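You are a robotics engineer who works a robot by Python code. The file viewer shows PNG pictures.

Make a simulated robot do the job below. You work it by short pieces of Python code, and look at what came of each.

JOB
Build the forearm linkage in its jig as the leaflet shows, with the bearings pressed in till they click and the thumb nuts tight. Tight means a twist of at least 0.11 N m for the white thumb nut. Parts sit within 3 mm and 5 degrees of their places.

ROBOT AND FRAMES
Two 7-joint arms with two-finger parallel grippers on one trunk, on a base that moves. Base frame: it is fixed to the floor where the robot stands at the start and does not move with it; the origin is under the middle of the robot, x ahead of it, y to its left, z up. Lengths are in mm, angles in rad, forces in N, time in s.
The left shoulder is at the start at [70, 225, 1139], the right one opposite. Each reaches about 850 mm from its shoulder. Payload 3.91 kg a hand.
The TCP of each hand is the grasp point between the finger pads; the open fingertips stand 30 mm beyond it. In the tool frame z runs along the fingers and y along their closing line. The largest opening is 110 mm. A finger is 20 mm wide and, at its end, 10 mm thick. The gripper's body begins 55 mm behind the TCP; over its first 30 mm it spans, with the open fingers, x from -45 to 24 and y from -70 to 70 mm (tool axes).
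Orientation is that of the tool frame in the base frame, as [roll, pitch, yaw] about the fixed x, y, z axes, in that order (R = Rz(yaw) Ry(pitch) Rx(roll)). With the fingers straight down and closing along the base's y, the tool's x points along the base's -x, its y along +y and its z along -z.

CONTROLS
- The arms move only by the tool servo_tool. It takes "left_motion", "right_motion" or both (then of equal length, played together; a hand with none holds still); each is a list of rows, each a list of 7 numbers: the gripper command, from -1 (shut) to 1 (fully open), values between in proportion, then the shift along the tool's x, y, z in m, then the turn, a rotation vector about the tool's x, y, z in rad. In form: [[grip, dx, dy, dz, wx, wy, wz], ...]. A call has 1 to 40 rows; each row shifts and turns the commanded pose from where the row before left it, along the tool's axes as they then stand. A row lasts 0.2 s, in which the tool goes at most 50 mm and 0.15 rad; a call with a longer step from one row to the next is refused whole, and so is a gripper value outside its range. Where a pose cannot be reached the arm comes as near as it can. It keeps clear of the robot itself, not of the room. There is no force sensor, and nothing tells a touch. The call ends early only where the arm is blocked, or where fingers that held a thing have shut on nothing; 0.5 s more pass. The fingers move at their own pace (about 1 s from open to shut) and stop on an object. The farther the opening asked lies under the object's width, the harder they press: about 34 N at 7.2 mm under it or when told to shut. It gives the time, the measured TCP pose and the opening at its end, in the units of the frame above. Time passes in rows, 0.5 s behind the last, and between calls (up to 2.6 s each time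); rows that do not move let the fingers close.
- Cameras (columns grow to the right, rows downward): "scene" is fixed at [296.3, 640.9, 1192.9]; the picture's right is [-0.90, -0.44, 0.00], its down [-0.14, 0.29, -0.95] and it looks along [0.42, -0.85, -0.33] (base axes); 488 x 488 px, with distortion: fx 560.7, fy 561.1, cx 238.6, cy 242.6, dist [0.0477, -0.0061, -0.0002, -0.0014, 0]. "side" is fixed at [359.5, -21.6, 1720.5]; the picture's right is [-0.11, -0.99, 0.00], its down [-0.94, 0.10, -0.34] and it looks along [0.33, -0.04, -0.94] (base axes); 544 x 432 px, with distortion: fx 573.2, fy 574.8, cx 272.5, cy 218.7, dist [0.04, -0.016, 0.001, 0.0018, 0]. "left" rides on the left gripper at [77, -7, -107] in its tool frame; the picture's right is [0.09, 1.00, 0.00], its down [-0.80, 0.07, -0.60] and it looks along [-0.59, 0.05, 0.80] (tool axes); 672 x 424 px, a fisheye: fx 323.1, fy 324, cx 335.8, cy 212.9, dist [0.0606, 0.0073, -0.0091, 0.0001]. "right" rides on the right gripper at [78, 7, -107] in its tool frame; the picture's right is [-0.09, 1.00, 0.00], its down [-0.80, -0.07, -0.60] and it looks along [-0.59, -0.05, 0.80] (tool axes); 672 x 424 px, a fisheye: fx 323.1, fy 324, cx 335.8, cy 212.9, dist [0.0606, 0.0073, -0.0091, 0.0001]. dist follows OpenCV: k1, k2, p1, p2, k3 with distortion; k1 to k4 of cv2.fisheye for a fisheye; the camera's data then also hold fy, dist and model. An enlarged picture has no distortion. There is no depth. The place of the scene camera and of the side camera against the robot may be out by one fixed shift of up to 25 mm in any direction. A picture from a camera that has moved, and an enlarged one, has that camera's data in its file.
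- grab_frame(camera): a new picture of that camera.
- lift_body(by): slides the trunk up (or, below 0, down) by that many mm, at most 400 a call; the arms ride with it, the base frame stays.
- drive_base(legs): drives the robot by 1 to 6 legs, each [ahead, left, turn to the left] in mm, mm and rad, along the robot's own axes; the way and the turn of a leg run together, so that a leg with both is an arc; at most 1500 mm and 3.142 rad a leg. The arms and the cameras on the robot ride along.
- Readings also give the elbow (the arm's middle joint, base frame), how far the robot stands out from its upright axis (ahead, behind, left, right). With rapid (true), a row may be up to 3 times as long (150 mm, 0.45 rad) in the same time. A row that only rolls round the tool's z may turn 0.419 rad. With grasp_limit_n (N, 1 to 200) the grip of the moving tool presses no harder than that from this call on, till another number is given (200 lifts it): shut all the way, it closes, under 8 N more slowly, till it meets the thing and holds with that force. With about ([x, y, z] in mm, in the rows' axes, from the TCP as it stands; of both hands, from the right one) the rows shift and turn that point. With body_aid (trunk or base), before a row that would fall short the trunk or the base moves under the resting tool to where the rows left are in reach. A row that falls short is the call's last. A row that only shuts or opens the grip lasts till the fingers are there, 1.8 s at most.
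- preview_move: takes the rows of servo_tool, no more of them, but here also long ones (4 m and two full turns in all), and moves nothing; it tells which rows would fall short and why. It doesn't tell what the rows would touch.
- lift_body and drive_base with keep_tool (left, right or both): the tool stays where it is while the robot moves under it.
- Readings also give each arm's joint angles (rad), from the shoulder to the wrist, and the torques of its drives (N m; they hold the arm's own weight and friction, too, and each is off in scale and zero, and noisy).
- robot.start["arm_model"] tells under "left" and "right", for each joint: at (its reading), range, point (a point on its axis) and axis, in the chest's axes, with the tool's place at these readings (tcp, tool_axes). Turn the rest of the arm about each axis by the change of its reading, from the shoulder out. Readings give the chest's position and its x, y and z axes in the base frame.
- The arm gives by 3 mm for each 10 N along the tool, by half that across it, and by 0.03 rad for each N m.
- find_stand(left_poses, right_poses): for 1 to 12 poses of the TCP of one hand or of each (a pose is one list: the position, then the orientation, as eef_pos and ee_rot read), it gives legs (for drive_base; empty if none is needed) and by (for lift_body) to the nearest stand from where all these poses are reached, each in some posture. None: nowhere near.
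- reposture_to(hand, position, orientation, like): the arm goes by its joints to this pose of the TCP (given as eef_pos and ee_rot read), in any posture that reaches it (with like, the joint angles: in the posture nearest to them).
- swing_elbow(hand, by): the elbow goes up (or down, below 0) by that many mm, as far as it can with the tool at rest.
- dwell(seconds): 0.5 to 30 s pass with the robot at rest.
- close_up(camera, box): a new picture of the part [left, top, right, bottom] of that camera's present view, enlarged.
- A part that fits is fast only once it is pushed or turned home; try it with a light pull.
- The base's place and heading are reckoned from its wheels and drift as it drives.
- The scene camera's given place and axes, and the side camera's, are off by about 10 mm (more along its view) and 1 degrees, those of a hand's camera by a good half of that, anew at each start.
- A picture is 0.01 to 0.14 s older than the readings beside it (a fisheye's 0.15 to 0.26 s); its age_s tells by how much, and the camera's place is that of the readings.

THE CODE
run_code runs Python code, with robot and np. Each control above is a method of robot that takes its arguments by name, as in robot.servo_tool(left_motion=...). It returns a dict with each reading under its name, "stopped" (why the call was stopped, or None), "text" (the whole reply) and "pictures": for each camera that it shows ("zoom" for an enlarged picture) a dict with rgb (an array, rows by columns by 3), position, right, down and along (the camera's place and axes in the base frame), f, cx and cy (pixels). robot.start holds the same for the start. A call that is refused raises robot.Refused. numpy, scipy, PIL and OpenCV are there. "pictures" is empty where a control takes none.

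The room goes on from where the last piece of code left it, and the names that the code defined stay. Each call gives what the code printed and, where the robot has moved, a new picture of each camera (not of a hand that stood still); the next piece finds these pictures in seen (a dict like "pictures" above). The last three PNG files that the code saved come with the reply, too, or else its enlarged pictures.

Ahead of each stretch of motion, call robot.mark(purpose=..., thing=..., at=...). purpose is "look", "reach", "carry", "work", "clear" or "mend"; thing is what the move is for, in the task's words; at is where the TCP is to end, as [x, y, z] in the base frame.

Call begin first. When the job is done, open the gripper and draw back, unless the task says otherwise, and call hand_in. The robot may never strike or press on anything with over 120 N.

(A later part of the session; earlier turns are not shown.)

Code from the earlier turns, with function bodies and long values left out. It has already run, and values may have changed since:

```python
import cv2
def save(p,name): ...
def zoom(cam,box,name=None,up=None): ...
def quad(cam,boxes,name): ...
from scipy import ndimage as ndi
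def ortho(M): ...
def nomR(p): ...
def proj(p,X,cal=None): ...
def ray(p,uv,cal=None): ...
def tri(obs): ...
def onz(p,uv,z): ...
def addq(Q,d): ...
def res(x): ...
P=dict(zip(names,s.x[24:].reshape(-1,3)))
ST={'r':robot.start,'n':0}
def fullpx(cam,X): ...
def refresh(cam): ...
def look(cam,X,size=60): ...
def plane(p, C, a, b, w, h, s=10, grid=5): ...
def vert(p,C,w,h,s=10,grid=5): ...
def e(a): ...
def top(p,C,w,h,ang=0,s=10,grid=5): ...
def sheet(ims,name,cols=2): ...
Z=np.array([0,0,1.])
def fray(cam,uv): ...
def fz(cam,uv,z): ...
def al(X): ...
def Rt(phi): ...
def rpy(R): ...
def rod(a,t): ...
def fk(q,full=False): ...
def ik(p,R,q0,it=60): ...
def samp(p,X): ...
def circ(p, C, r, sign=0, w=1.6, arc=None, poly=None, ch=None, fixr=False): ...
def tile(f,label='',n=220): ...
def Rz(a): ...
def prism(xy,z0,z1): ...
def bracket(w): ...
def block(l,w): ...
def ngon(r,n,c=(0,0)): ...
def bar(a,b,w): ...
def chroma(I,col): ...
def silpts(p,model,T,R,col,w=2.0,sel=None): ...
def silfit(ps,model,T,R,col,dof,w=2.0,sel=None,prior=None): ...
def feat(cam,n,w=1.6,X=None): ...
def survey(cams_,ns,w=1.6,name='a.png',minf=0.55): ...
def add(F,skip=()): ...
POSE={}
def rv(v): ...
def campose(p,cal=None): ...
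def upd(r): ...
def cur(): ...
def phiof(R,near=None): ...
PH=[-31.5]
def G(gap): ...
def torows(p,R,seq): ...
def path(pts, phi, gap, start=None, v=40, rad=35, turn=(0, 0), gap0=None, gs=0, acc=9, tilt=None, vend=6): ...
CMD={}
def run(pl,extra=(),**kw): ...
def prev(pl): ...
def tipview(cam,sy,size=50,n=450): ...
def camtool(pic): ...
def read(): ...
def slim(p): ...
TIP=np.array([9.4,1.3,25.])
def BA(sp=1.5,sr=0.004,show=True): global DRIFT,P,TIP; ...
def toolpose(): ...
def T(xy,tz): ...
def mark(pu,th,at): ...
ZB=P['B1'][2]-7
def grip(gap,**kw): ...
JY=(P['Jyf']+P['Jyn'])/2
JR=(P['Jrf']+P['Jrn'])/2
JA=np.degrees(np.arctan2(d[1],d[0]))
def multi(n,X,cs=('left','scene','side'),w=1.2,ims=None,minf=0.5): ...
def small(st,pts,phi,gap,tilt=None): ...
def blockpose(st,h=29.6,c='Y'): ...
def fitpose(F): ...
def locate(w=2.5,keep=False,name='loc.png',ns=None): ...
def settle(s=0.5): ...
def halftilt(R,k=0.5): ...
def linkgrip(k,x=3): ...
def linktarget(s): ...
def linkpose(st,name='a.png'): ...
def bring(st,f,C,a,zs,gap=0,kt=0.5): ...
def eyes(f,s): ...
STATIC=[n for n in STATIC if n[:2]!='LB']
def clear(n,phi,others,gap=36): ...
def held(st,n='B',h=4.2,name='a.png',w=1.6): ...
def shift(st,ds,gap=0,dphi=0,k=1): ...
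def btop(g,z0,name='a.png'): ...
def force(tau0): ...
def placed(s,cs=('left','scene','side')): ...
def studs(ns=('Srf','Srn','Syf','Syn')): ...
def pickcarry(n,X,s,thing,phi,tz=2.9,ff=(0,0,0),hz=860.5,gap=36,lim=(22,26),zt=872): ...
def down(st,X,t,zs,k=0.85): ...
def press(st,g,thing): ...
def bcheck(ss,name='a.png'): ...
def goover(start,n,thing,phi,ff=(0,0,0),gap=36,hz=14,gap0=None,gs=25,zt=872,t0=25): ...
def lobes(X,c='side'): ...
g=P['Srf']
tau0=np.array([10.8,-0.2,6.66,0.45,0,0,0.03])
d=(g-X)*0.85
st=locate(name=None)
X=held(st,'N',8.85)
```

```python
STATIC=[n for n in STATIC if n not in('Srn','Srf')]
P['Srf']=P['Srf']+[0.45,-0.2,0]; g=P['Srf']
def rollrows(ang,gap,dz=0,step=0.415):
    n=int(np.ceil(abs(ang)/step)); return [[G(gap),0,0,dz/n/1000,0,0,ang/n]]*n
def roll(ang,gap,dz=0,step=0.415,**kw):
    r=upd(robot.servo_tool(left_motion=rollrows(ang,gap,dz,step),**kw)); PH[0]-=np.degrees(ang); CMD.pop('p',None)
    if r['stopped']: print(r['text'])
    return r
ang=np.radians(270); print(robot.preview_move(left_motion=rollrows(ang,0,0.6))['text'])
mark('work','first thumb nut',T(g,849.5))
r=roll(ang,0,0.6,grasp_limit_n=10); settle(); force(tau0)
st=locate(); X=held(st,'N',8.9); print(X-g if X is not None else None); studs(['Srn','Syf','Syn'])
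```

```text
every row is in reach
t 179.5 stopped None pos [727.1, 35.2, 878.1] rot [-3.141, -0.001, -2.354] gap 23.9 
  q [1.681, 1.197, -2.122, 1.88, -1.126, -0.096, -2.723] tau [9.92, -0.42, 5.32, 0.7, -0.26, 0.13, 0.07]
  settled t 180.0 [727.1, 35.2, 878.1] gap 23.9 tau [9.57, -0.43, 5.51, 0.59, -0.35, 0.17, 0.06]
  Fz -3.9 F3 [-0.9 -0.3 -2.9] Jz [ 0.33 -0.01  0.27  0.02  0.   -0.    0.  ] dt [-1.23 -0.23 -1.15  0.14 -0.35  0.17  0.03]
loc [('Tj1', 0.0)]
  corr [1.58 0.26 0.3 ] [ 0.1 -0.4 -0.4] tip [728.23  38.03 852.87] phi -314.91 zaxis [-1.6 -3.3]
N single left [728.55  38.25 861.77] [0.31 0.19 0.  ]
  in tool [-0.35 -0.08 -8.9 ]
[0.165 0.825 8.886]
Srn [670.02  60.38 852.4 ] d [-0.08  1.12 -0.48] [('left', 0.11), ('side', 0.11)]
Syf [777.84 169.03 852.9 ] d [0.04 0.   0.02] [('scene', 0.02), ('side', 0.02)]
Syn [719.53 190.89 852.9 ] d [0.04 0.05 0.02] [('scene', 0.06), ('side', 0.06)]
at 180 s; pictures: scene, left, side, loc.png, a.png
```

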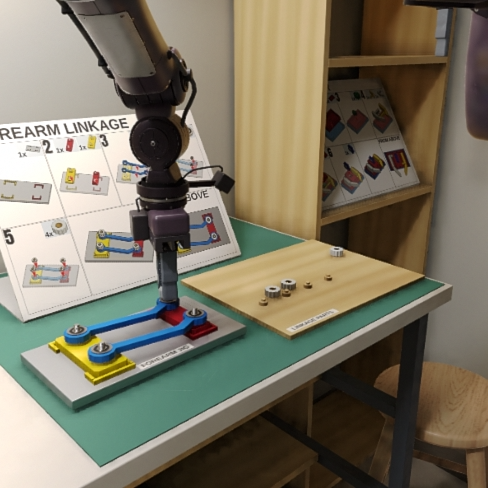

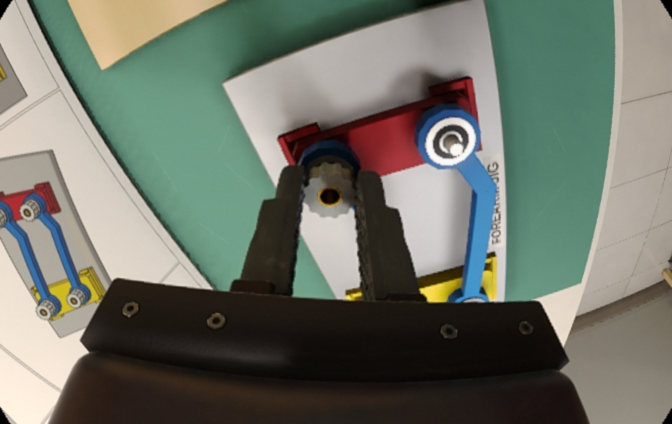

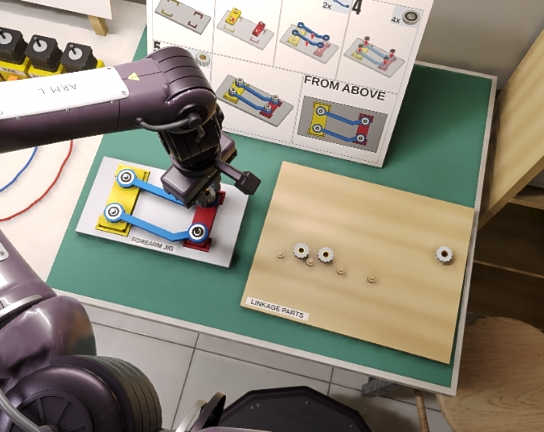

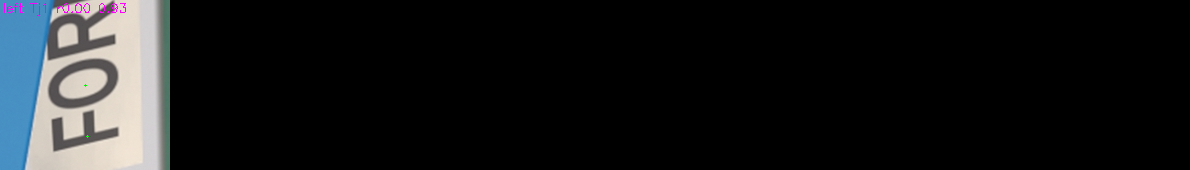

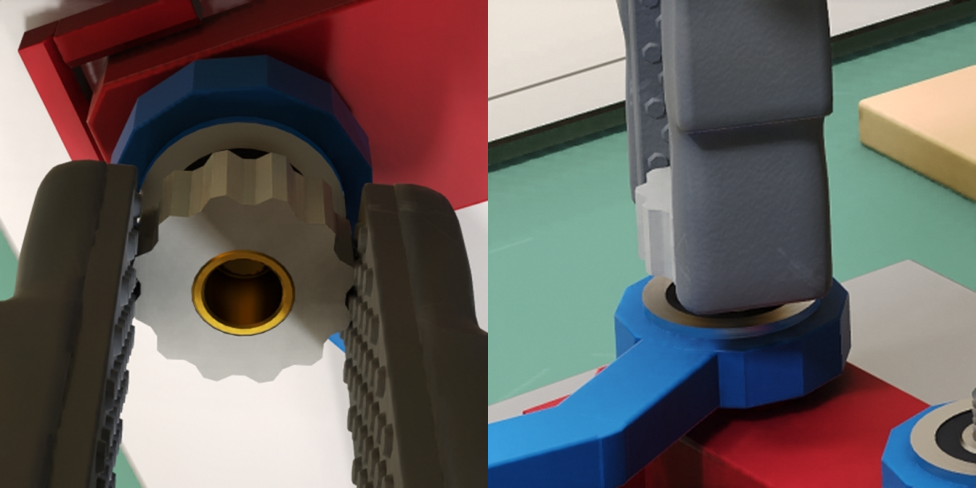

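```python
grip(33); r=roll(-np.radians(300),33); settle()
st=locate()
def nutpos(g,z0,name='a.png',cs=('left','scene','side')):
    ims=[]; X=multi('N',np.r_[g[:2],z0],cs=cs,w=1.6,ims=ims,minf=0.35)
    v=look('scene',np.r_[g[:2],852],70)
    sheet([cv2.resize(look('left',np.r_[g[:2],855],55)['rgb'],(476,476),interpolation=cv2.INTER_AREA),vert(v,np.r_[g[:2],852],44,34,14,2)]+([np.vstack(ims[:2])] if ims else []),name,3)
    return X
X=nutpos(g,861.7); studs(['Srn','Syf','Syn']); print(lobes(X,'left'))
```

```text
t 180.7 stopped None pos [727.9, 36.8, 876.1] rot [3.141, -0.002, -2.354] gap 32.7 
  q [1.677, 1.194, -2.122, 1.876, -1.124, -0.096, -2.723] tau [10.8, -1.02, 6.64, 0.39, 0.02, 0.02, 0.02]
t 183.7 stopped None pos [727.5, 37.0, 876.0] rot [3.136, -0.003, 2.88] gap 32.7 
  q [1.379, 1.232, -1.751, 1.862, -1.243, -0.168, 2.47] tau [10.3, 2.63, 7.01, 0.92, 0.07, -0.05, -0.01]
  settled t 184.2 [727.6, 36.8, 876.1] gap 32.7 tau [10.87, 2.6, 6.74, 0.67, 0.01, 0.02, -0.01]
loc [('Tj1', 0.02), ('Syf', 0.04), ('Syn', 0.03), ('N2b', 0.01)]
  corr [-0.14  1.79  0.45] [ 0.4  2.4 -0.7] tip [727.75  38.18 851.29] phi -15.25 zaxis [-1.8  4. ]
N [727.91  38.37 861.66] d [-0.48  0.94 -0.04] [('left', 0.17), ('scene', 0.33), ('side', 0.17)]
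Srn [669.93  60.25 852.32] d [-0.16  1.   -0.56] [('left', 0.05), ('side', 0.05)]
Syf [777.82 169.04 852.9 ] d [-0.01  0.01  0.02] [('left', 0.03), ('scene', 0.03), ('side', 0.02)]
Syn [719.53 190.89 852.91] d [-0.   -0.    0.03] [('left', 0.01), ('scene', 0.06), ('side', 0.06)]
(np.float64(1.2016530237056977), np.float64(6.76948680345581))
at 184 s; pictures: scene, left, side, loc.png, a.png
```

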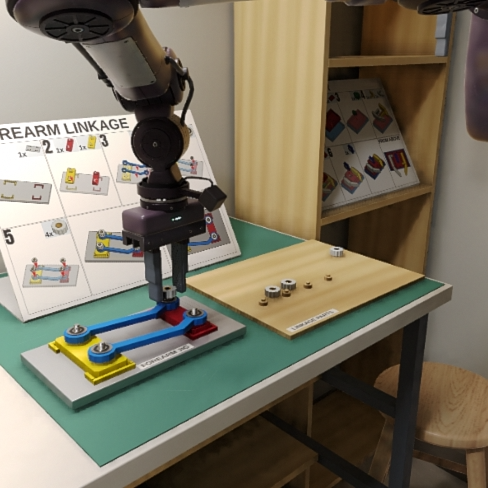

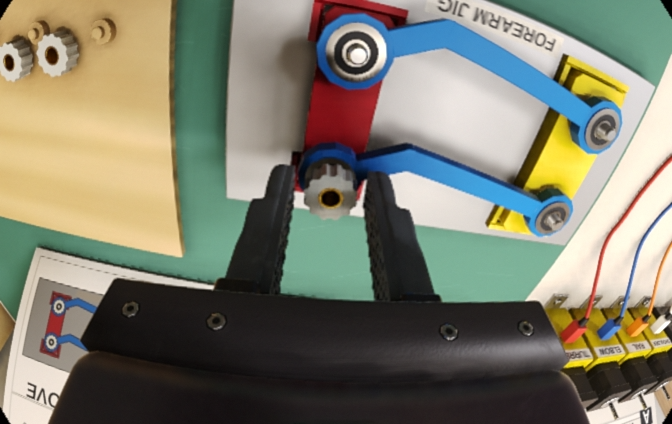

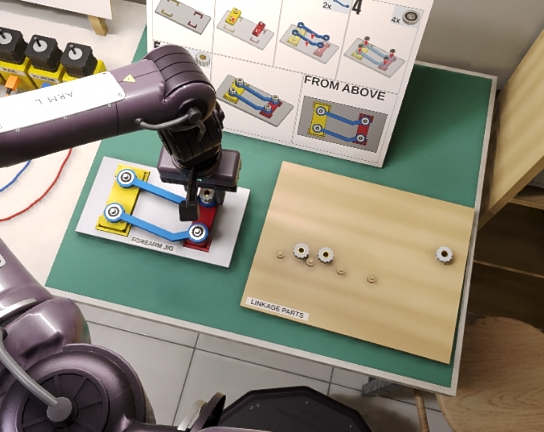

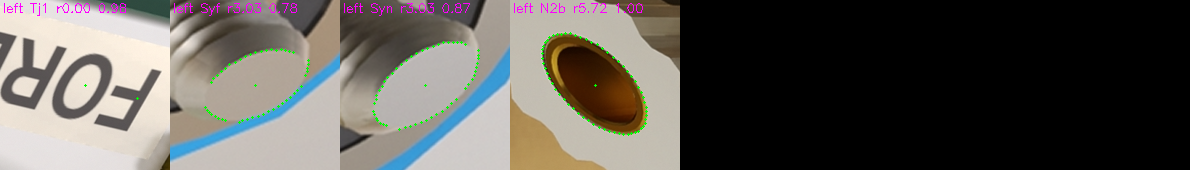

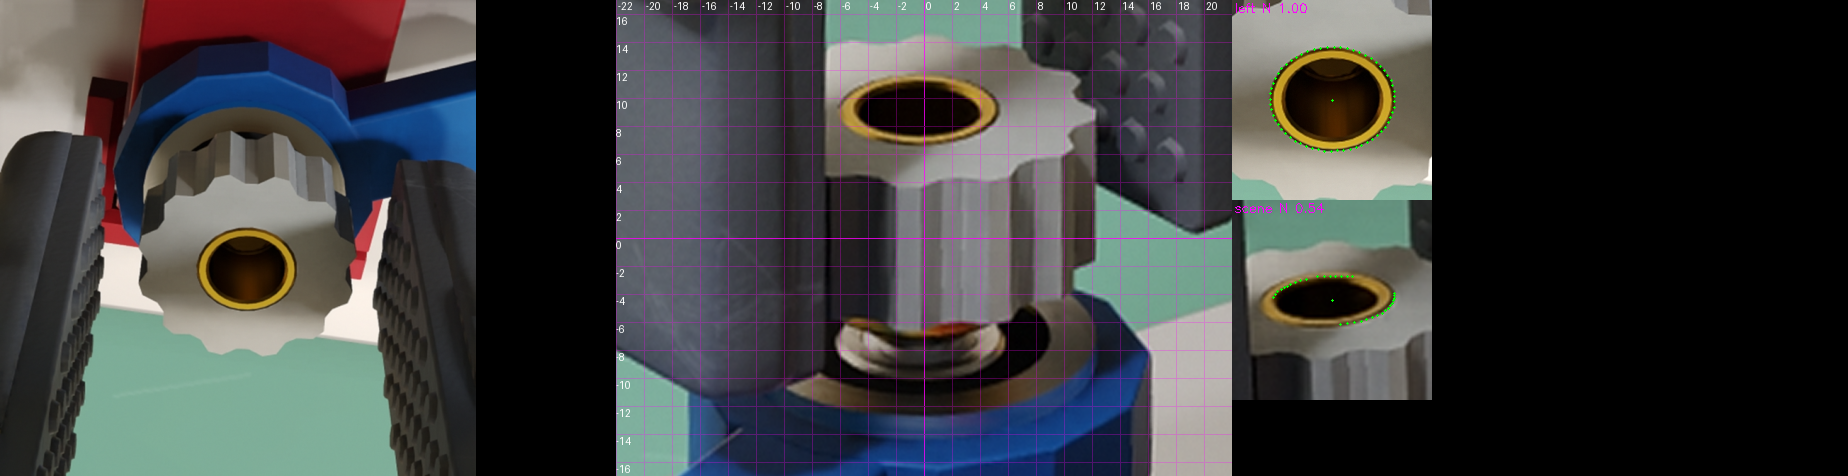

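```python
_feat=feat
def feat(cam,n,w=1.6,X=None):
    if n[0]=='N' and cam=='scene':
        X=P[n] if X is None else X; return circ(look(cam,X,70),X,5.7,1,w,ch=[-1.2,-0.3,1.5],fixr=True)
    return _feat(cam,n,w,X)
X=nutpos(X,861.7)
ims=[]; multi('S',np.array([669.95,60.3,852.8]),ims=ims,minf=0.3); 
sheet([vert(look('scene',P['Srn'],70),np.array([669.95,60.3,843.6]),44,34,14,2),look('scene',JR+Z*15,130)['rgb']],'b.png')
```

```text
N [728.2   38.45 861.59] d [ 0.29  0.08 -0.11] [('left', 0.11), ('scene', 0.14), ('side', 0.08)]
S [669.8   60.21 853.  ] d [-0.15 -0.09  0.2 ] [('left', 0.05), ('scene', 0.02), ('side', 0.05)]
at 184 s; pictures: a.png, b.png
```

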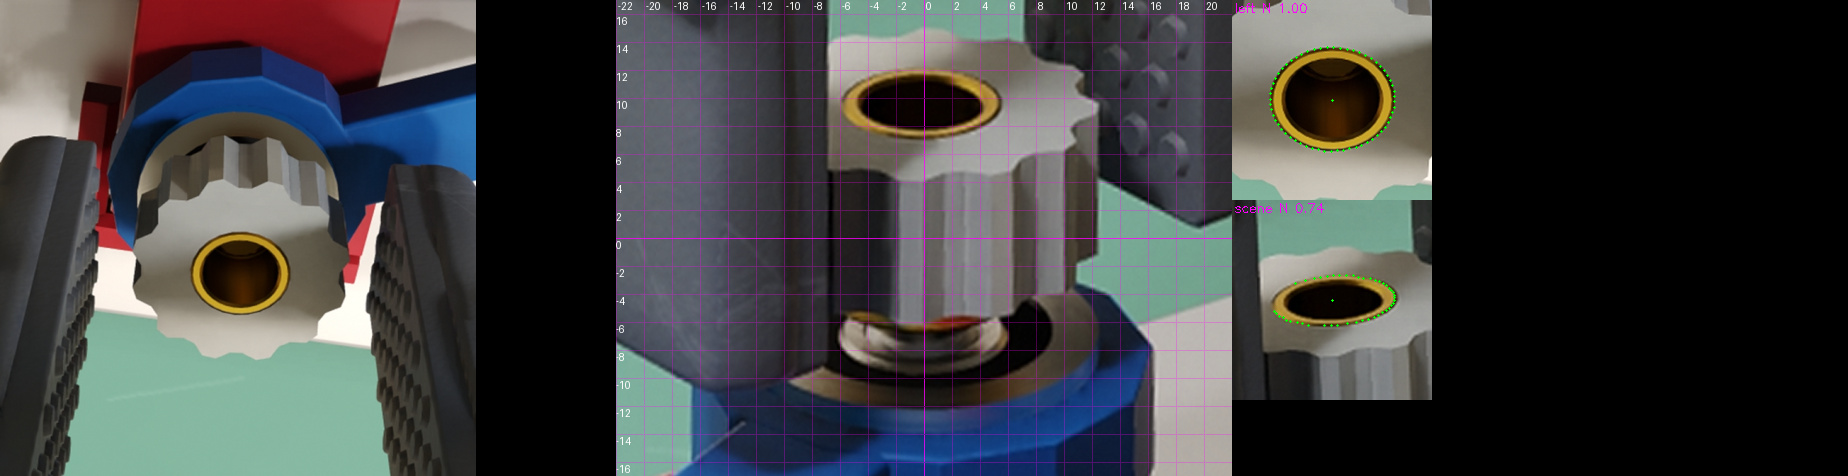

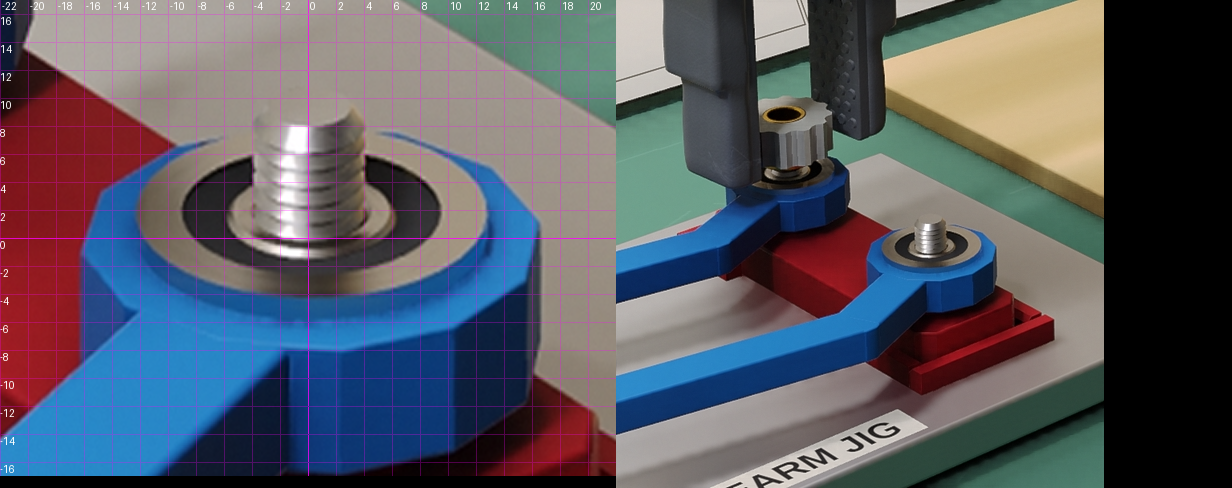

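```python
PITCH=1.25
NOM={'Srf':JR+e(JA)*31.1,'Srn':JR-e(JA)*31.1,'Syf':JY+e(JA)*31.1,'Syn':JY-e(JA)*31.1}
def regrip(st,X,s,lim=10):
    p,R=st; tip=p+R[:,2]*(TIP[2]-5); t=X[:2]*0.6+NOM[s][:2]*0.4; d=np.r_[t-tip[:2],0]; dep=X[2]-(tip[2]-5)
    if dep>10.5 or dep<7.5: d[2]=dep-9.3
    if np.linalg.norm(d)<0.35: d[:]=0
    print('  regrip d',d.round(2),'depth %.1f'%dep)
    rows=([[G(33)]+list(map(float,R.T@d/1000))+[0,0,0]] if d.any() else [])+[[-1,0,0,0,0,0,0]]
    return upd(robot.servo_tool(left_motion=rows,grasp_limit_n=lim))
def stroke(st,X,s,deg=300,back=300):
    r=regrip(st,X,s)
    if not 22<r['left_finger_gap']<26: raise Exception('grip odd')
    roll(np.radians(deg),0,PITCH*deg/360)
    grip(33); roll(-np.radians(back),33); settle()
    st=locate(name=None); Y=nutpos(X,X[2]-PITCH*deg/360); print('  nut went down %.2f, left %.2f'%(X[2]-Y[2],Y[2]-858.35)); return st,Y
st,X1=stroke(st,X,'Srf')
if 0.7<X[2]-X1[2]<1.4: st,X1=stroke(st,X1,'Srf')
X=X1
```

```text
regrip d [0.48 0.08 0.  ] depth 10.3
t 185.5 stopped None pos [728.0, 35.5, 877.7] rot [3.139, -0.004, 2.877] gap 24.0 
  q [1.381, 1.23, -1.749, 1.855, -1.244, -0.161, 2.463] tau [10.77, 1.75, 7.3, 0.68, 0.08, -0.04, 0.06]
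t 188.7 stopped None pos [728.5, 37.0, 876.2] rot [-3.141, 0.0, -2.355] gap 23.9 
  q [1.663, 1.194, -2.107, 1.873, -1.127, -0.099, -2.728] tau [10.68, -0.15, 6.3, 0.83, -0.26, 0.12, -0.04]
t 189.5 stopped None pos [728.6, 36.8, 876.3] rot [3.14, -0.002, -2.359] gap 32.5 
  q [1.663, 1.192, -2.105, 1.871, -1.127, -0.096, -2.731] tau [10.97, -1.02, 6.59, 0.28, 0.01, 0.03, 0.05]
t 192.8 stopped None pos [728.3, 36.7, 876.4] rot [-3.14, 0.002, 2.879] gap 32.5 
  q [1.332, 1.232, -1.702, 1.854, -1.243, -0.178, 2.459] tau [10.75, 2.4, 6.97, 0.86, -0.13, 0.03, 0.04]
  settled t 193.3 [728.4, 36.5, 876.4] gap 32.5 tau [10.88, 3.03, 6.8, 1.05, -0.02, -0.03, 0.01]
loc [('Tj1', 0.02), ('Syf', 0.09), ('Syn', 0.11), ('N2b', 0.0)]
  corr [ 0.51  0.46 -0.58] [ 1.9 -0.1  0.1] tip [728.78  37.65 850.69] phi -15.10 zaxis [-2.2  0.2]
N [728.09  37.91 860.55] d [-0.11 -0.54 -0.  ] [('left', 0.05), ('scene', 0.11), ('side', 0.07)]
  nut went down 1.04, left 2.20
  regrip d [-0.61  0.27  0.  ] depth 9.9
t 195.1 stopped None pos [728.0, 37.4, 875.8] rot [-3.139, 0.0, 2.877] gap 24.1 
  q [1.328, 1.237, -1.702, 1.854, -1.241, -0.175, 2.452] tau [9.37, 3.73, 6.33, 1.11, -0.81, -0.03, 0.0]
t 198.2 stopped None pos [728.2, 35.9, 875.4] rot [-3.137, 0.001, -2.363] gap 24.1 
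  q [1.644, 1.197, -2.101, 1.873, -1.112, -0.113, -2.738] tau [9.91, -0.44, 5.88, 0.32, -0.72, 0.24, 0.04]
t 199.1 stopped None pos [726.3, 37.0, 875.0] rot [-3.138, 0.002, -2.354] gap 32.8 
  q [1.644, 1.199, -2.101, 1.874, -1.115, -0.113, -2.731] tau [10.98, -0.55, 6.73, 0.29, -0.01, -0.01, 0.04]
t 202.1 stopped None pos [725.9, 36.8, 875.1] rot [3.14, -0.002, 2.882] gap 32.8 
  q [1.365, 1.237, -1.738, 1.862, -1.243, -0.168, 2.464] tau [10.45, 2.81, 6.82, 0.77, -0.06, 0.03, -0.03]
  settled t 202.6 [725.9, 36.9, 875.0] gap 32.8 tau [10.75, 2.68, 6.67, 0.85, 0.0, 0.01, -0.03]
loc [('Tj1', 0.02), ('Tj2', 0.01), ('Syf', 0.09), ('Syn', 0.18), ('N2b', 0.01)]
  corr [ 0.56  1.22 -1.1 ] [-0.3  2.1 -0.4] tip [726.82  39.78 849.21] phi -15.27 zaxis [-6.5  2.6]
N [728.22  38.47 859.47] d [ 0.13  0.56 -0.04] [('left', 0.01), ('scene', 0.09), ('side', 0.07)]
  nut went down 1.08, left 1.12
at 203 s; pictures: scene, side, a.png
```

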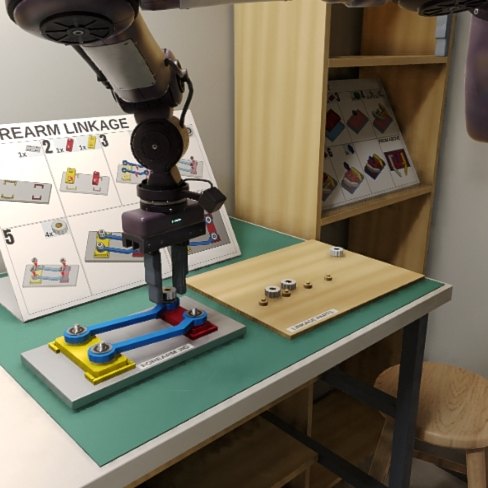

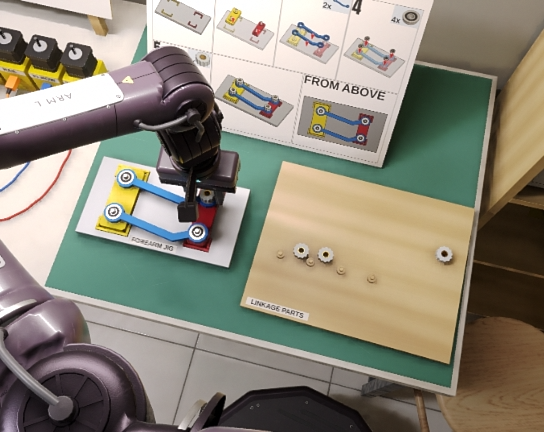

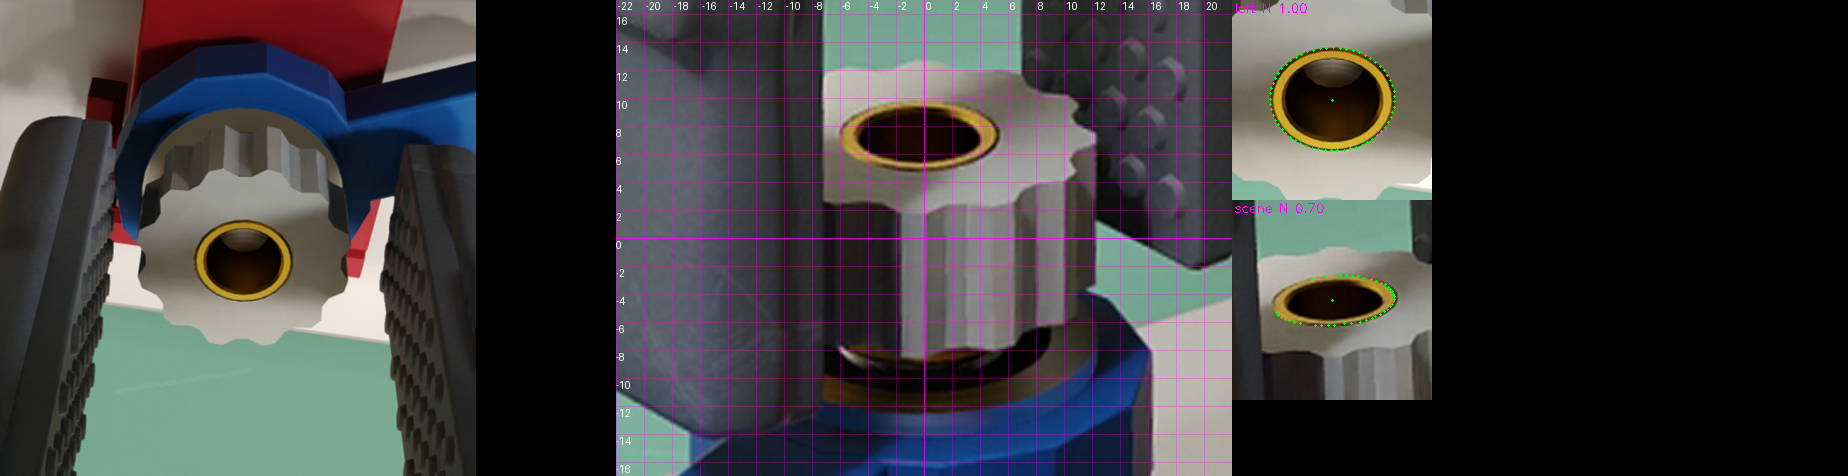

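```python
def centre(st,X,s,tol=0.8):
    p,R=st; tip=p+R[:,2]*(TIP[2]-5); t=X[:2]*0.6+NOM[s][:2]*0.4; d=np.r_[t-tip[:2],0]; dep=X[2]-(tip[2]-5)
    if dep>10.8 or dep<7.5: d[2]=dep-9.3
    print('  off',d.round(2),'depth %.1f'%dep)
    if np.linalg.norm(d)>tol:
        d[2]=dep-9.3
        run(shift(st,[d*0.9],gap=33)); settle(); st=locate(name=None); p,R=st; print('  now',(p+R[:,2]*(TIP[2]-5))[:2]-t)
    return st
def nutang(name=None):
    # lobe angle of the nut against the hand, from the hand camera
    p,R=toolpose(); X=np.r_[p[:2],ST['nz']]; v=look('left',X,45); f=circ(v,X,5.75,1,2.0,ch=[0,0,1.5]); 
    im=top(v,f['C'],34,34,phiof(R),12,0); return im
def t7(n=3):
    a=[ST['r']['left_joint torques'][6]]
    for _ in range(n): a.append(settle()['left_joint torques'][6])
    print('  tau7',a,np.mean(a).round(3))
st=centre(st,X,'Srf'); r=grip(0,grasp_limit_n=10)
ST['nz']=858.5; ims=[]
roll(np.radians(255),0,0.85); settle(); POSE[('left',ST['n'])]=POSE[max(q for q in POSE if q[0]=='left')]; ims.append(nutang())
for k in range(2):
    if ST['r']['left_joint torques'][6]<-0.12: break
    roll(np.radians(22.5),0,0.05,step=0.2); settle(); POSE[('left',ST['n'])]=POSE[max(q for q in POSE if q[0]=='left')]; ims.append(nutang())
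sheet(ims,'a.png',3)
```

```text
off [ 1.4  -1.51  0.  ] depth 10.3
t 203.2 stopped None pos [728.5, 35.1, 876.0] rot [3.14, -0.001, 2.876] gap 32.8 
  q [1.368, 1.232, -1.735, 1.855, -1.246, -0.164, 2.459] tau [10.18, 1.81, 6.75, 1.02, 0.07, -0.09, 0.07]
  rows 1 err [ 0.26 -3.25  1.04] [-0.8 -5.9  1. ]
  settled t 203.7 [728.1, 35.1, 875.7] gap 32.8 tau [10.36, 1.85, 6.77, 0.73, 0.0, 0.0, 0.02]
loc [('Tj1', 0.03), ('Syf', 0.07), ('Syn', 0.15), ('N2b', 0.0)]
  corr [ 0.05  1.47 -0.78] [ 1.1  1.9 -1.3] tip [728.56  37.95 850.28] phi -15.38 zaxis [-5.9  2.3]
  vs aim [ 0.46 -0.46  0.21] [-0.3 -0.6 -1.9]
  now [ 0.336 -0.311]
t 204.9 stopped None pos [728.0, 35.2, 876.1] rot [-3.141, 0.003, 2.885] gap 23.8 
  q [1.365, 1.237, -1.733, 1.861, -1.239, -0.168, 2.466] tau [9.56, 1.72, 6.29, 0.84, -0.02, 0.17, 0.03]
t 207.6 stopped None pos [727.9, 35.2, 874.3] rot [3.14, -0.003, -1.568] gap 24.6 
  q [1.611, 1.203, -2.047, 1.868, -1.141, -0.112, -1.95] tau [10.79, -0.03, 6.53, 0.85, -0.04, 0.08, -0.12]
  settled t 208.1 [727.9, 35.2, 874.3] gap 24.2 tau [10.5, -0.08, 6.55, 0.72, -0.07, 0.06, -0.02]
t 208.8 stopped None pos [728.6, 35.7, 875.3] rot [-3.141, 0.0, -1.96] gap 23.9 
  q [1.621, 1.199, -2.061, 1.866, -1.14, -0.108, -2.339] tau [11.23, -0.26, 6.68, 0.46, -0.02, 0.12, -0.12]
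  settled t 209.3 [728.6, 35.8, 875.3] gap 23.9 tau [11.09, -0.99, 6.87, 0.18, 0.11, -0.06, -0.03]
t 210.0 stopped None pos [728.7, 35.5, 875.5] rot [-3.141, 0.003, -2.355] gap 24.0 
  q [1.656, 1.192, -2.105, 1.871, -1.124, -0.105, -2.726] tau [11.17, -0.26, 6.33, 0.44, -0.17, 0.17, -0.03]
  settled t 210.5 [728.7, 35.6, 875.4] gap 23.7 tau [10.57, -0.18, 6.51, 0.66, -0.23, 0.08, 0.06]
at 211 s; pictures: scene, left, side, a.png
```

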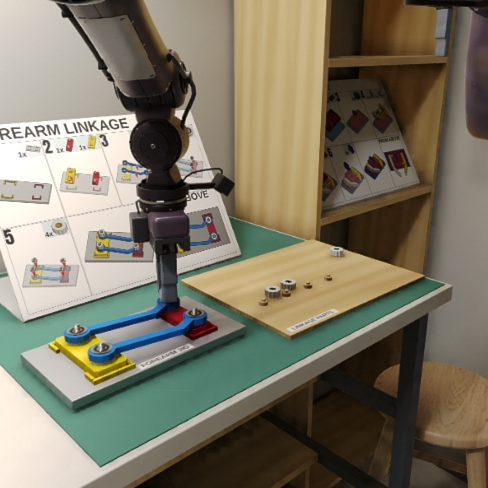

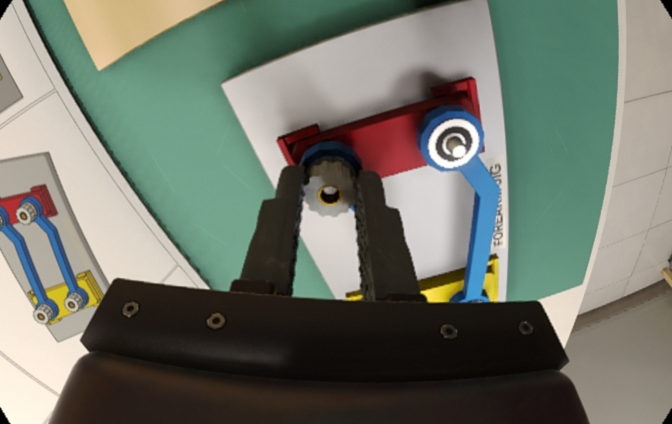

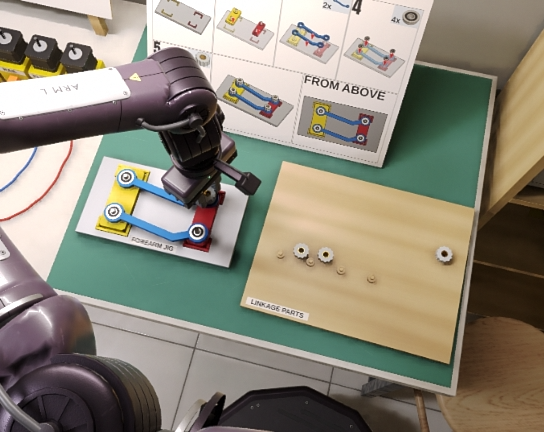

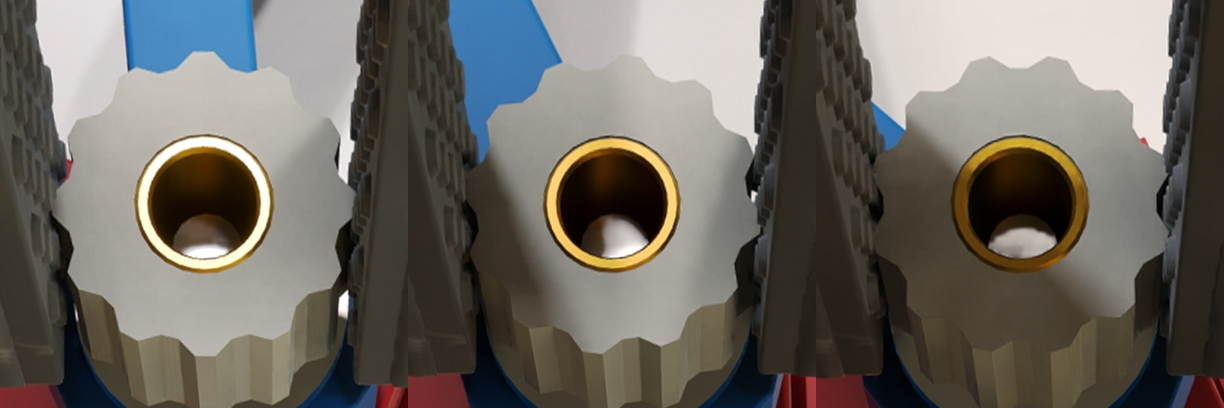

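```python
def keep(): POSE[('left',ST['n'])]=POSE[max(q for q in POSE if q[0]=='left')]
def nutrel():
    keep(); p,R=toolpose(); X=np.r_[p[:2],ST['nz']]; v=look('left',X,45); f=circ(v,X,5.75,1,2.2,ch=[-0.6,0,1.5]); ph=phiof(R)
    th=np.arange(-45,45,0.5); rs=np.arange(10.3,13.6,0.04); D=np.array([e(ph+t) for t in th])
    I,ok=samp(v,f['C']+D[:,None]*rs[None,:,None]); gr=np.linalg.norm(ndi.gaussian_filter1d(I,2,axis=1,order=1),axis=2); rr=rs[gr.argmax(1)]
    z=((rr-rr.mean())*np.exp(12j*np.radians(th))).mean(); a=np.degrees(np.angle(z))/12
    print('  lobe vs hand %.1f  vs room %.1f  amp %.2f'%(a%30,(a+ph)%30,2*abs(z))); return top(v,f['C'],34,34,ph,9,0),(a+ph)%30
ims=[nutrel()[0]]
grip(0,grasp_limit_n=20)
for k in range(2):
    roll(np.radians(6),0); t7(1); ims.append(nutrel()[0])
sheet(ims,'a.png',3)
```

```text
lobe vs hand 15.4  vs room 0.4  amp 0.69
t 211.1 stopped None pos [728.8, 35.4, 875.4] rot [3.138, 0.003, -2.354] gap 23.7 
  q [1.655, 1.19, -2.105, 1.868, -1.126, -0.101, -2.726] tau [11.01, -1.25, 6.83, 0.38, 0.14, 0.04, 0.03]
t 211.8 stopped None pos [728.9, 36.4, 875.0] rot [3.14, 0.0, -2.456] gap 23.7 
  q [1.658, 1.192, -2.108, 1.868, -1.122, -0.101, -2.827] tau [11.01, -0.47, 6.14, 0.82, -0.21, 0.11, -0.3]
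  settled t 212.3 [728.9, 36.4, 875.1] gap 23.7 tau [10.33, -0.29, 6.1, 1.15, -0.35, 0.17, -0.26]
  tau7 [-0.3, -0.26] -0.28
  lobe vs hand 20.8  vs room 0.1  amp 0.69
t 212.8 stopped None pos [728.9, 36.3, 875.0] rot [-3.14, 0.0, -2.559] gap 23.9 
  q [1.662, 1.192, -2.114, 1.869, -1.119, -0.101, -2.934] tau [9.58, -1.33, 5.55, 0.78, -0.38, 0.18, -0.25]
  settled t 213.3 [728.9, 36.3, 875.0] gap 23.9 tau [9.49, -0.54, 5.38, 0.9, -0.39, 0.24, -0.21]
  tau7 [-0.25, -0.21] -0.23
  lobe vs hand 27.0  vs room 0.2  amp 0.69
at 213 s; pictures: scene, left, side, a.png
```

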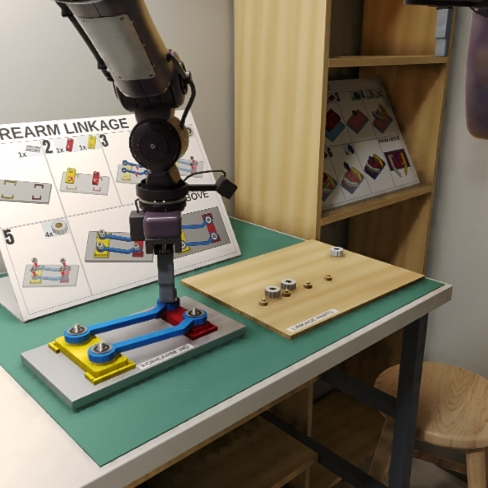

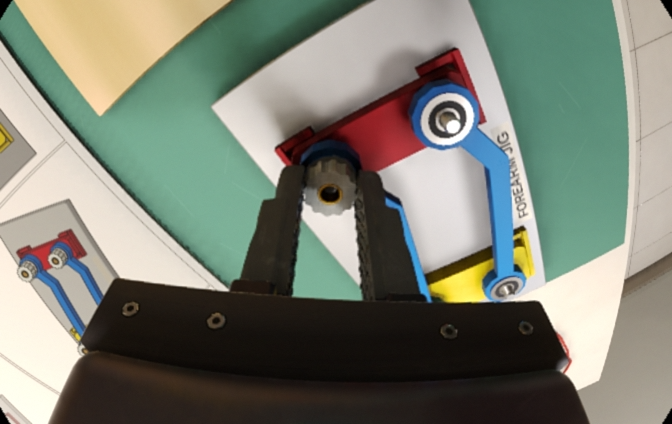

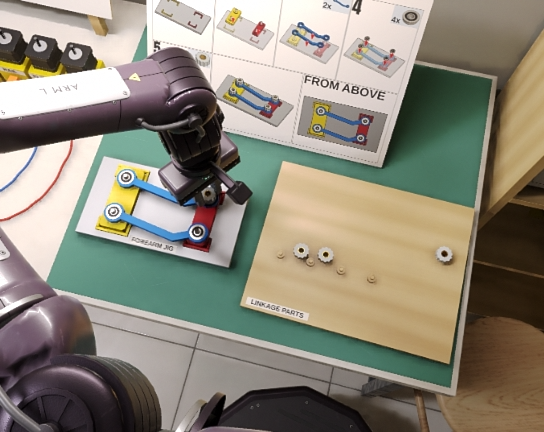

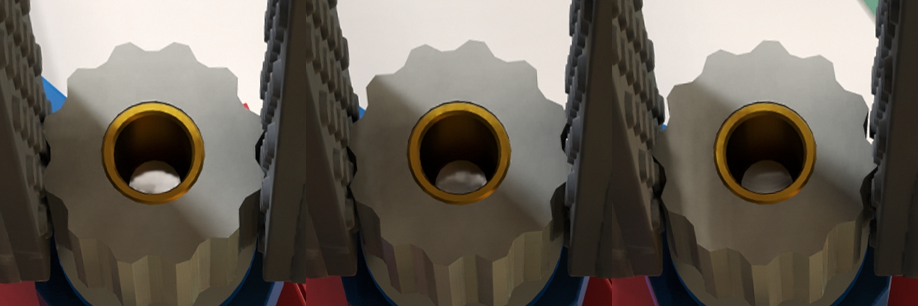

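```python
mark('clear','first thumb nut',T(g,876))
grip(35); settle(); keep(); st=locate(name=None)
X=nutpos(X,858.5)
print([ (c,f['C'],f['frac']) for c in('side','left') for f in [feat(c,'N',1.6,np.r_[X[:2],858.4])] if f])
```

```text
t 214.1 stopped None pos [728.8, 36.9, 875.0] rot [3.141, 0.0, -2.568] gap 34.6 
  q [1.663, 1.192, -2.114, 1.869, -1.121, -0.099, -2.941] tau [10.54, -1.34, 6.62, 0.04, 0.05, 0.07, -0.01]
  settled t 214.6 [729.0, 36.7, 875.0] gap 34.6 tau [10.92, -0.7, 6.55, 0.43, 0.02, 0.01, 0.03]
loc [('Tj1', 0.0)]
  corr [0.29 0.34 0.38] [ 0.2 -0.1 -0.1] tip [728.54  38.4  849.58] phi -327.23 zaxis [-2.7 -1.8]
N [728.11  37.72 858.58] d [-0.11 -0.75  0.08] [('left', 0.17), ('side', 0.17)]
[('side', array([728.032,  37.84 , 858.4  ]), np.float64(1.0)), ('left', array([728.396,  37.783, 858.4  ]), np.float64(1.0))]
at 215 s; pictures: scene, left, side, a.png
```

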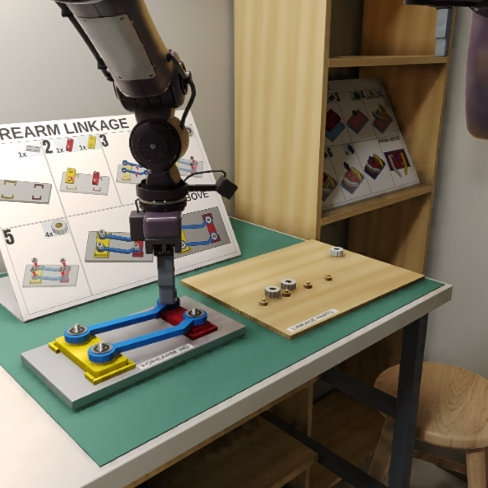

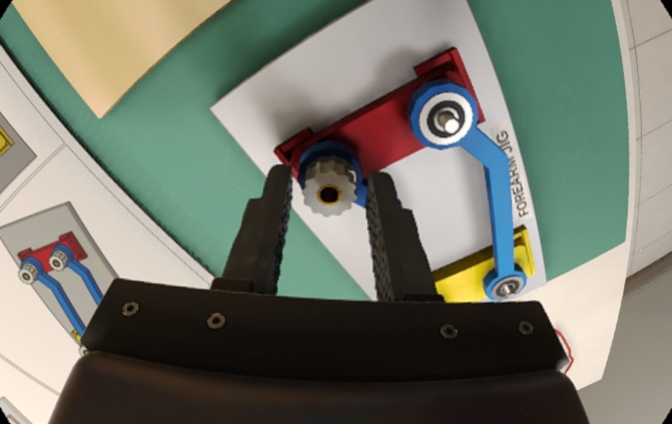

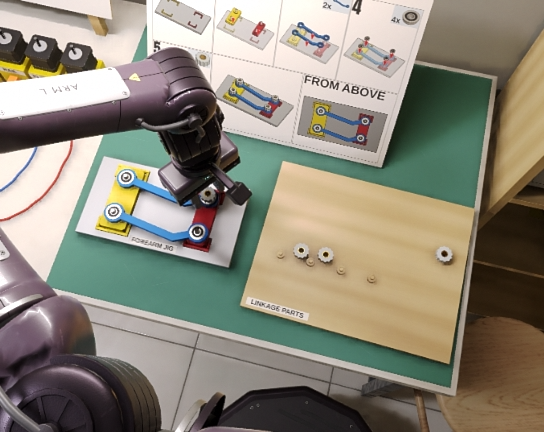

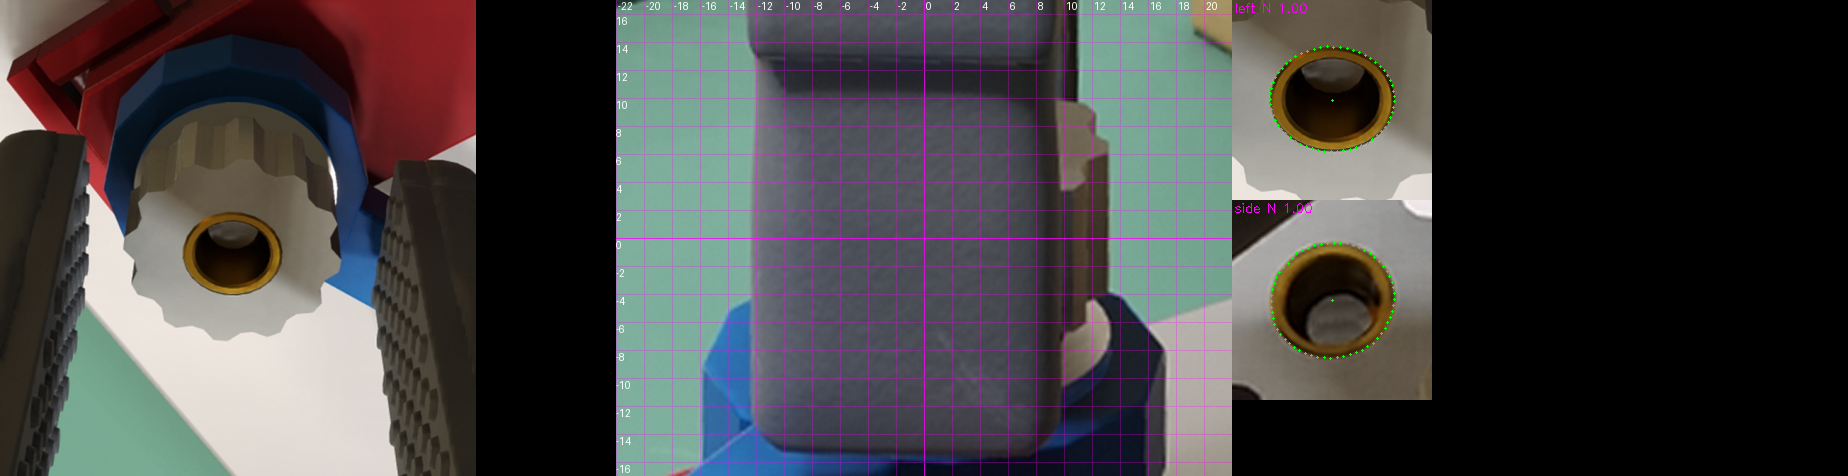

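```python
def rpath(pts,phi,gap,start,v=40,rad=20,turn=(0,0),acc=9,vend=3,w=0.3):
    p0,R0=start; f0=phiof(R0); pts=[p0]+[np.array(q,float) for q in pts]; D=[pts[0]]
    for a,b,c in zip(pts,pts[1:],pts[2:]):
        la,lc=np.linalg.norm(a-b),np.linalg.norm(c-b); u=b+(a-b)/la*min(rad,la*.5); w_=b+(c-b)/lc*min(rad,lc*.5)
        D+=[(1-t)**2*u+2*t*(1-t)*b+t*t*w_ for t in np.linspace(0,1,12)]
    D=np.array(D+[pts[-1]]); s=np.r_[0,np.cumsum(np.linalg.norm(np.diff(D,axis=0),axis=1))]; L=s[-1]
    ss=np.linspace(0,L,800); fr=np.clip((ss-turn[0])/(L-turn[0]-turn[1]),0,1)
    vv=np.minimum(v,np.minimum(np.sqrt(36+2*acc*ss),np.sqrt(vend**2+2*acc*(L-ss))))
    dt=np.maximum(np.diff(ss)/vv[1:],np.diff(fr)*abs(np.radians(phi-f0))/w); tt=np.r_[0,np.cumsum(dt)]; n=int(np.ceil(tt[-1])); seq=[]
    for k in range(1,n+1):
        sk=np.interp(tt[-1]*k/n,tt,ss)
        seq.append((np.array([np.interp(sk,s,D[:,i]) for i in range(3)]),R0@Rz(-(phi-f0)*np.interp(sk,ss,fr)),G(gap)))
    rows=torows(p0,R0,seq)
    for r_ in rows: r_[4]=r_[5]=0.0
    return rows,seq[-1],phi
def gonut(st,n,thing,phi,ff,gap=35):
    mark('reach',thing,T(P[n],ZB+4.5)); t=P[n]+np.array(ff)
    pl=rpath([T(st[0],880),T(t,880),T(t,ZB+19)],phi,gap,st,turn=(18,15),rad=15); prev(pl)
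    run(pl); settle(); ST['st']=locate(); X=multi(n,P[n]); return X
print(multi('N2b',P['N2b'],cs=('scene','side')))
P['Nrf']=X.copy()
X=gonut(st,'N2b','second thumb nut',-135,(0,1,0))
P['Nrf']=multi('N',P['Nrf'],cs=('scene','side')); P['Srn']=np.array([669.8,60,852.88]); studs(['Srn','Syf','Syn'])
sheet([vert(look('scene',P['Nrf']-Z*6,70),np.r_[P['Nrf'][:2],850],44,34,14,2)],'a.png',1)
```

```text
N2b [ 625.8  -101.46  826.6 ] d [-0.07  0.2  -0.02] [('scene', 0.13), ('side', 0.13)]
[ 625.798 -101.463  826.602]
15 every row is in reach
Traceback (most recent call last):
  File "code84", line 23, in <module>
    X=gonut(st,'N2b','second thumb nut',-135,(0,1,0))
  File "code84", line 20, in gonut
    run(pl); settle(); ST['st']=locate(); X=multi(n,P[n]); return X
    ~~~^^^^
  File "code17", line 33, in run
    r=upd(robot.servo_tool(left_motion=rows,**kw)); PH[0]=phi; CMD['p'],CMD['R']=last[0],last[1]
          ~~~~~~~~~~~~~~~~^^^^^^^^^^^^^^^^^^^^^^^
Refused: row 3 steps farther than a row can; nothing moved
at 215 s; pictures: scene, side, 2567_zoom.png, 2568_zoom.png
```

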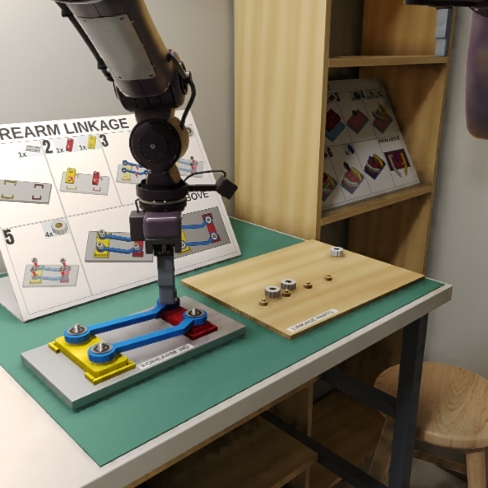

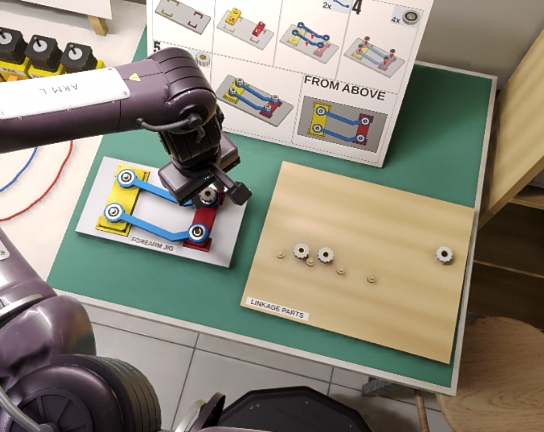

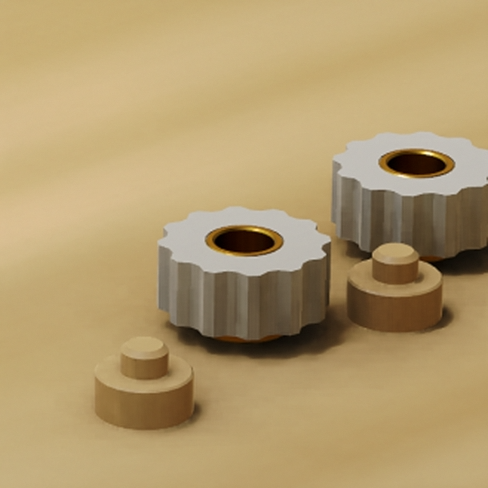

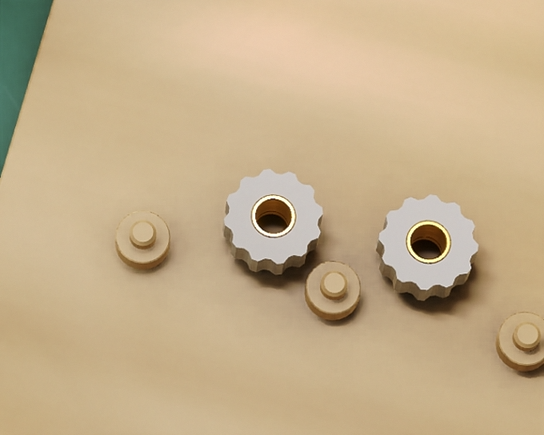

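```python
def gonut(st,n,thing,phi,ff,gap=35):
    mark('reach',thing,T(P[n],ZB+4.5)); t=P[n]+np.array(ff)
    pl=path([T(st[0],880),T(t,880),T(t,ZB+19)],phi,gap,start=st,turn=(12,12),rad=15,vend=3); prev(pl)
    run(pl); settle(); ST['st']=locate(); X=multi(n,P[n]); return X
X=gonut(st,'N2b','second thumb nut',-135,(0,1,0))
P['Nrf']=multi('N',P['Nrf'],cs=('scene','side')); P['Srn']=np.array([669.8,60,852.88]); studs(['Srn','Syf','Syn'])
sheet([vert(look('scene',P['Nrf']-Z*6,70),np.r_[P['Nrf'][:2],850],44,34,14,2)],'a.png',1)
```

```text
26 every row is in reach
t 220.2 stopped None pos [626.3, -103.2, 857.6] rot [-3.136, -0.003, 0.786] gap 34.6 
  q [1.414, 0.768, -1.88, 1.918, -1.216, -0.246, 0.895] tau [12.7, 0.65, 6.33, 1.49, 0.03, -0.05, -0.01]
  rows 26 err [ 0.43 -2.53  0.1 ] [6.1 1.8 0.6]
  settled t 220.7 [626.2, -103.1, 857.8] gap 34.6 tau [13.3, 1.31, 6.53, 1.53, -0.05, 0.0, 0.01]
loc [('N3', 0.02), ('Tb1', 0.01), ('Tb2', 0.03), ('N2b', 0.01)]
  corr [-1.47  1.79  0.01] [ 0.2 -0.2 -0. ] tip [ 625.32 -102.68  831.  ] phi -135.03 zaxis [-0.2  7.8]
  vs aim [-0.54 -2.21 -1.62] [ 7.8  0.2 -0.5]
N2b single left [ 625.86 -101.66  826.63] [-0.01  0.    0.  ]
N [727.86  37.83 858.71] d [-0.25  0.1   0.13] [('scene', 0.03), ('side', 0.03)]
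Srn [669.89  60.13 852.95] d [0.09 0.13 0.07] [('scene', 0.02), ('side', 0.02)]
Syf [777.84 169.11 852.9 ] d [0.02 0.06 0.02] [('scene', 0.03), ('side', 0.03)]
Syn [719.56 191.05 852.9 ] d [0.03 0.17 0.02] [('scene', 0.07), ('side', 0.07)]
at 221 s; pictures: scene, left, side, loc.png, a.png
```

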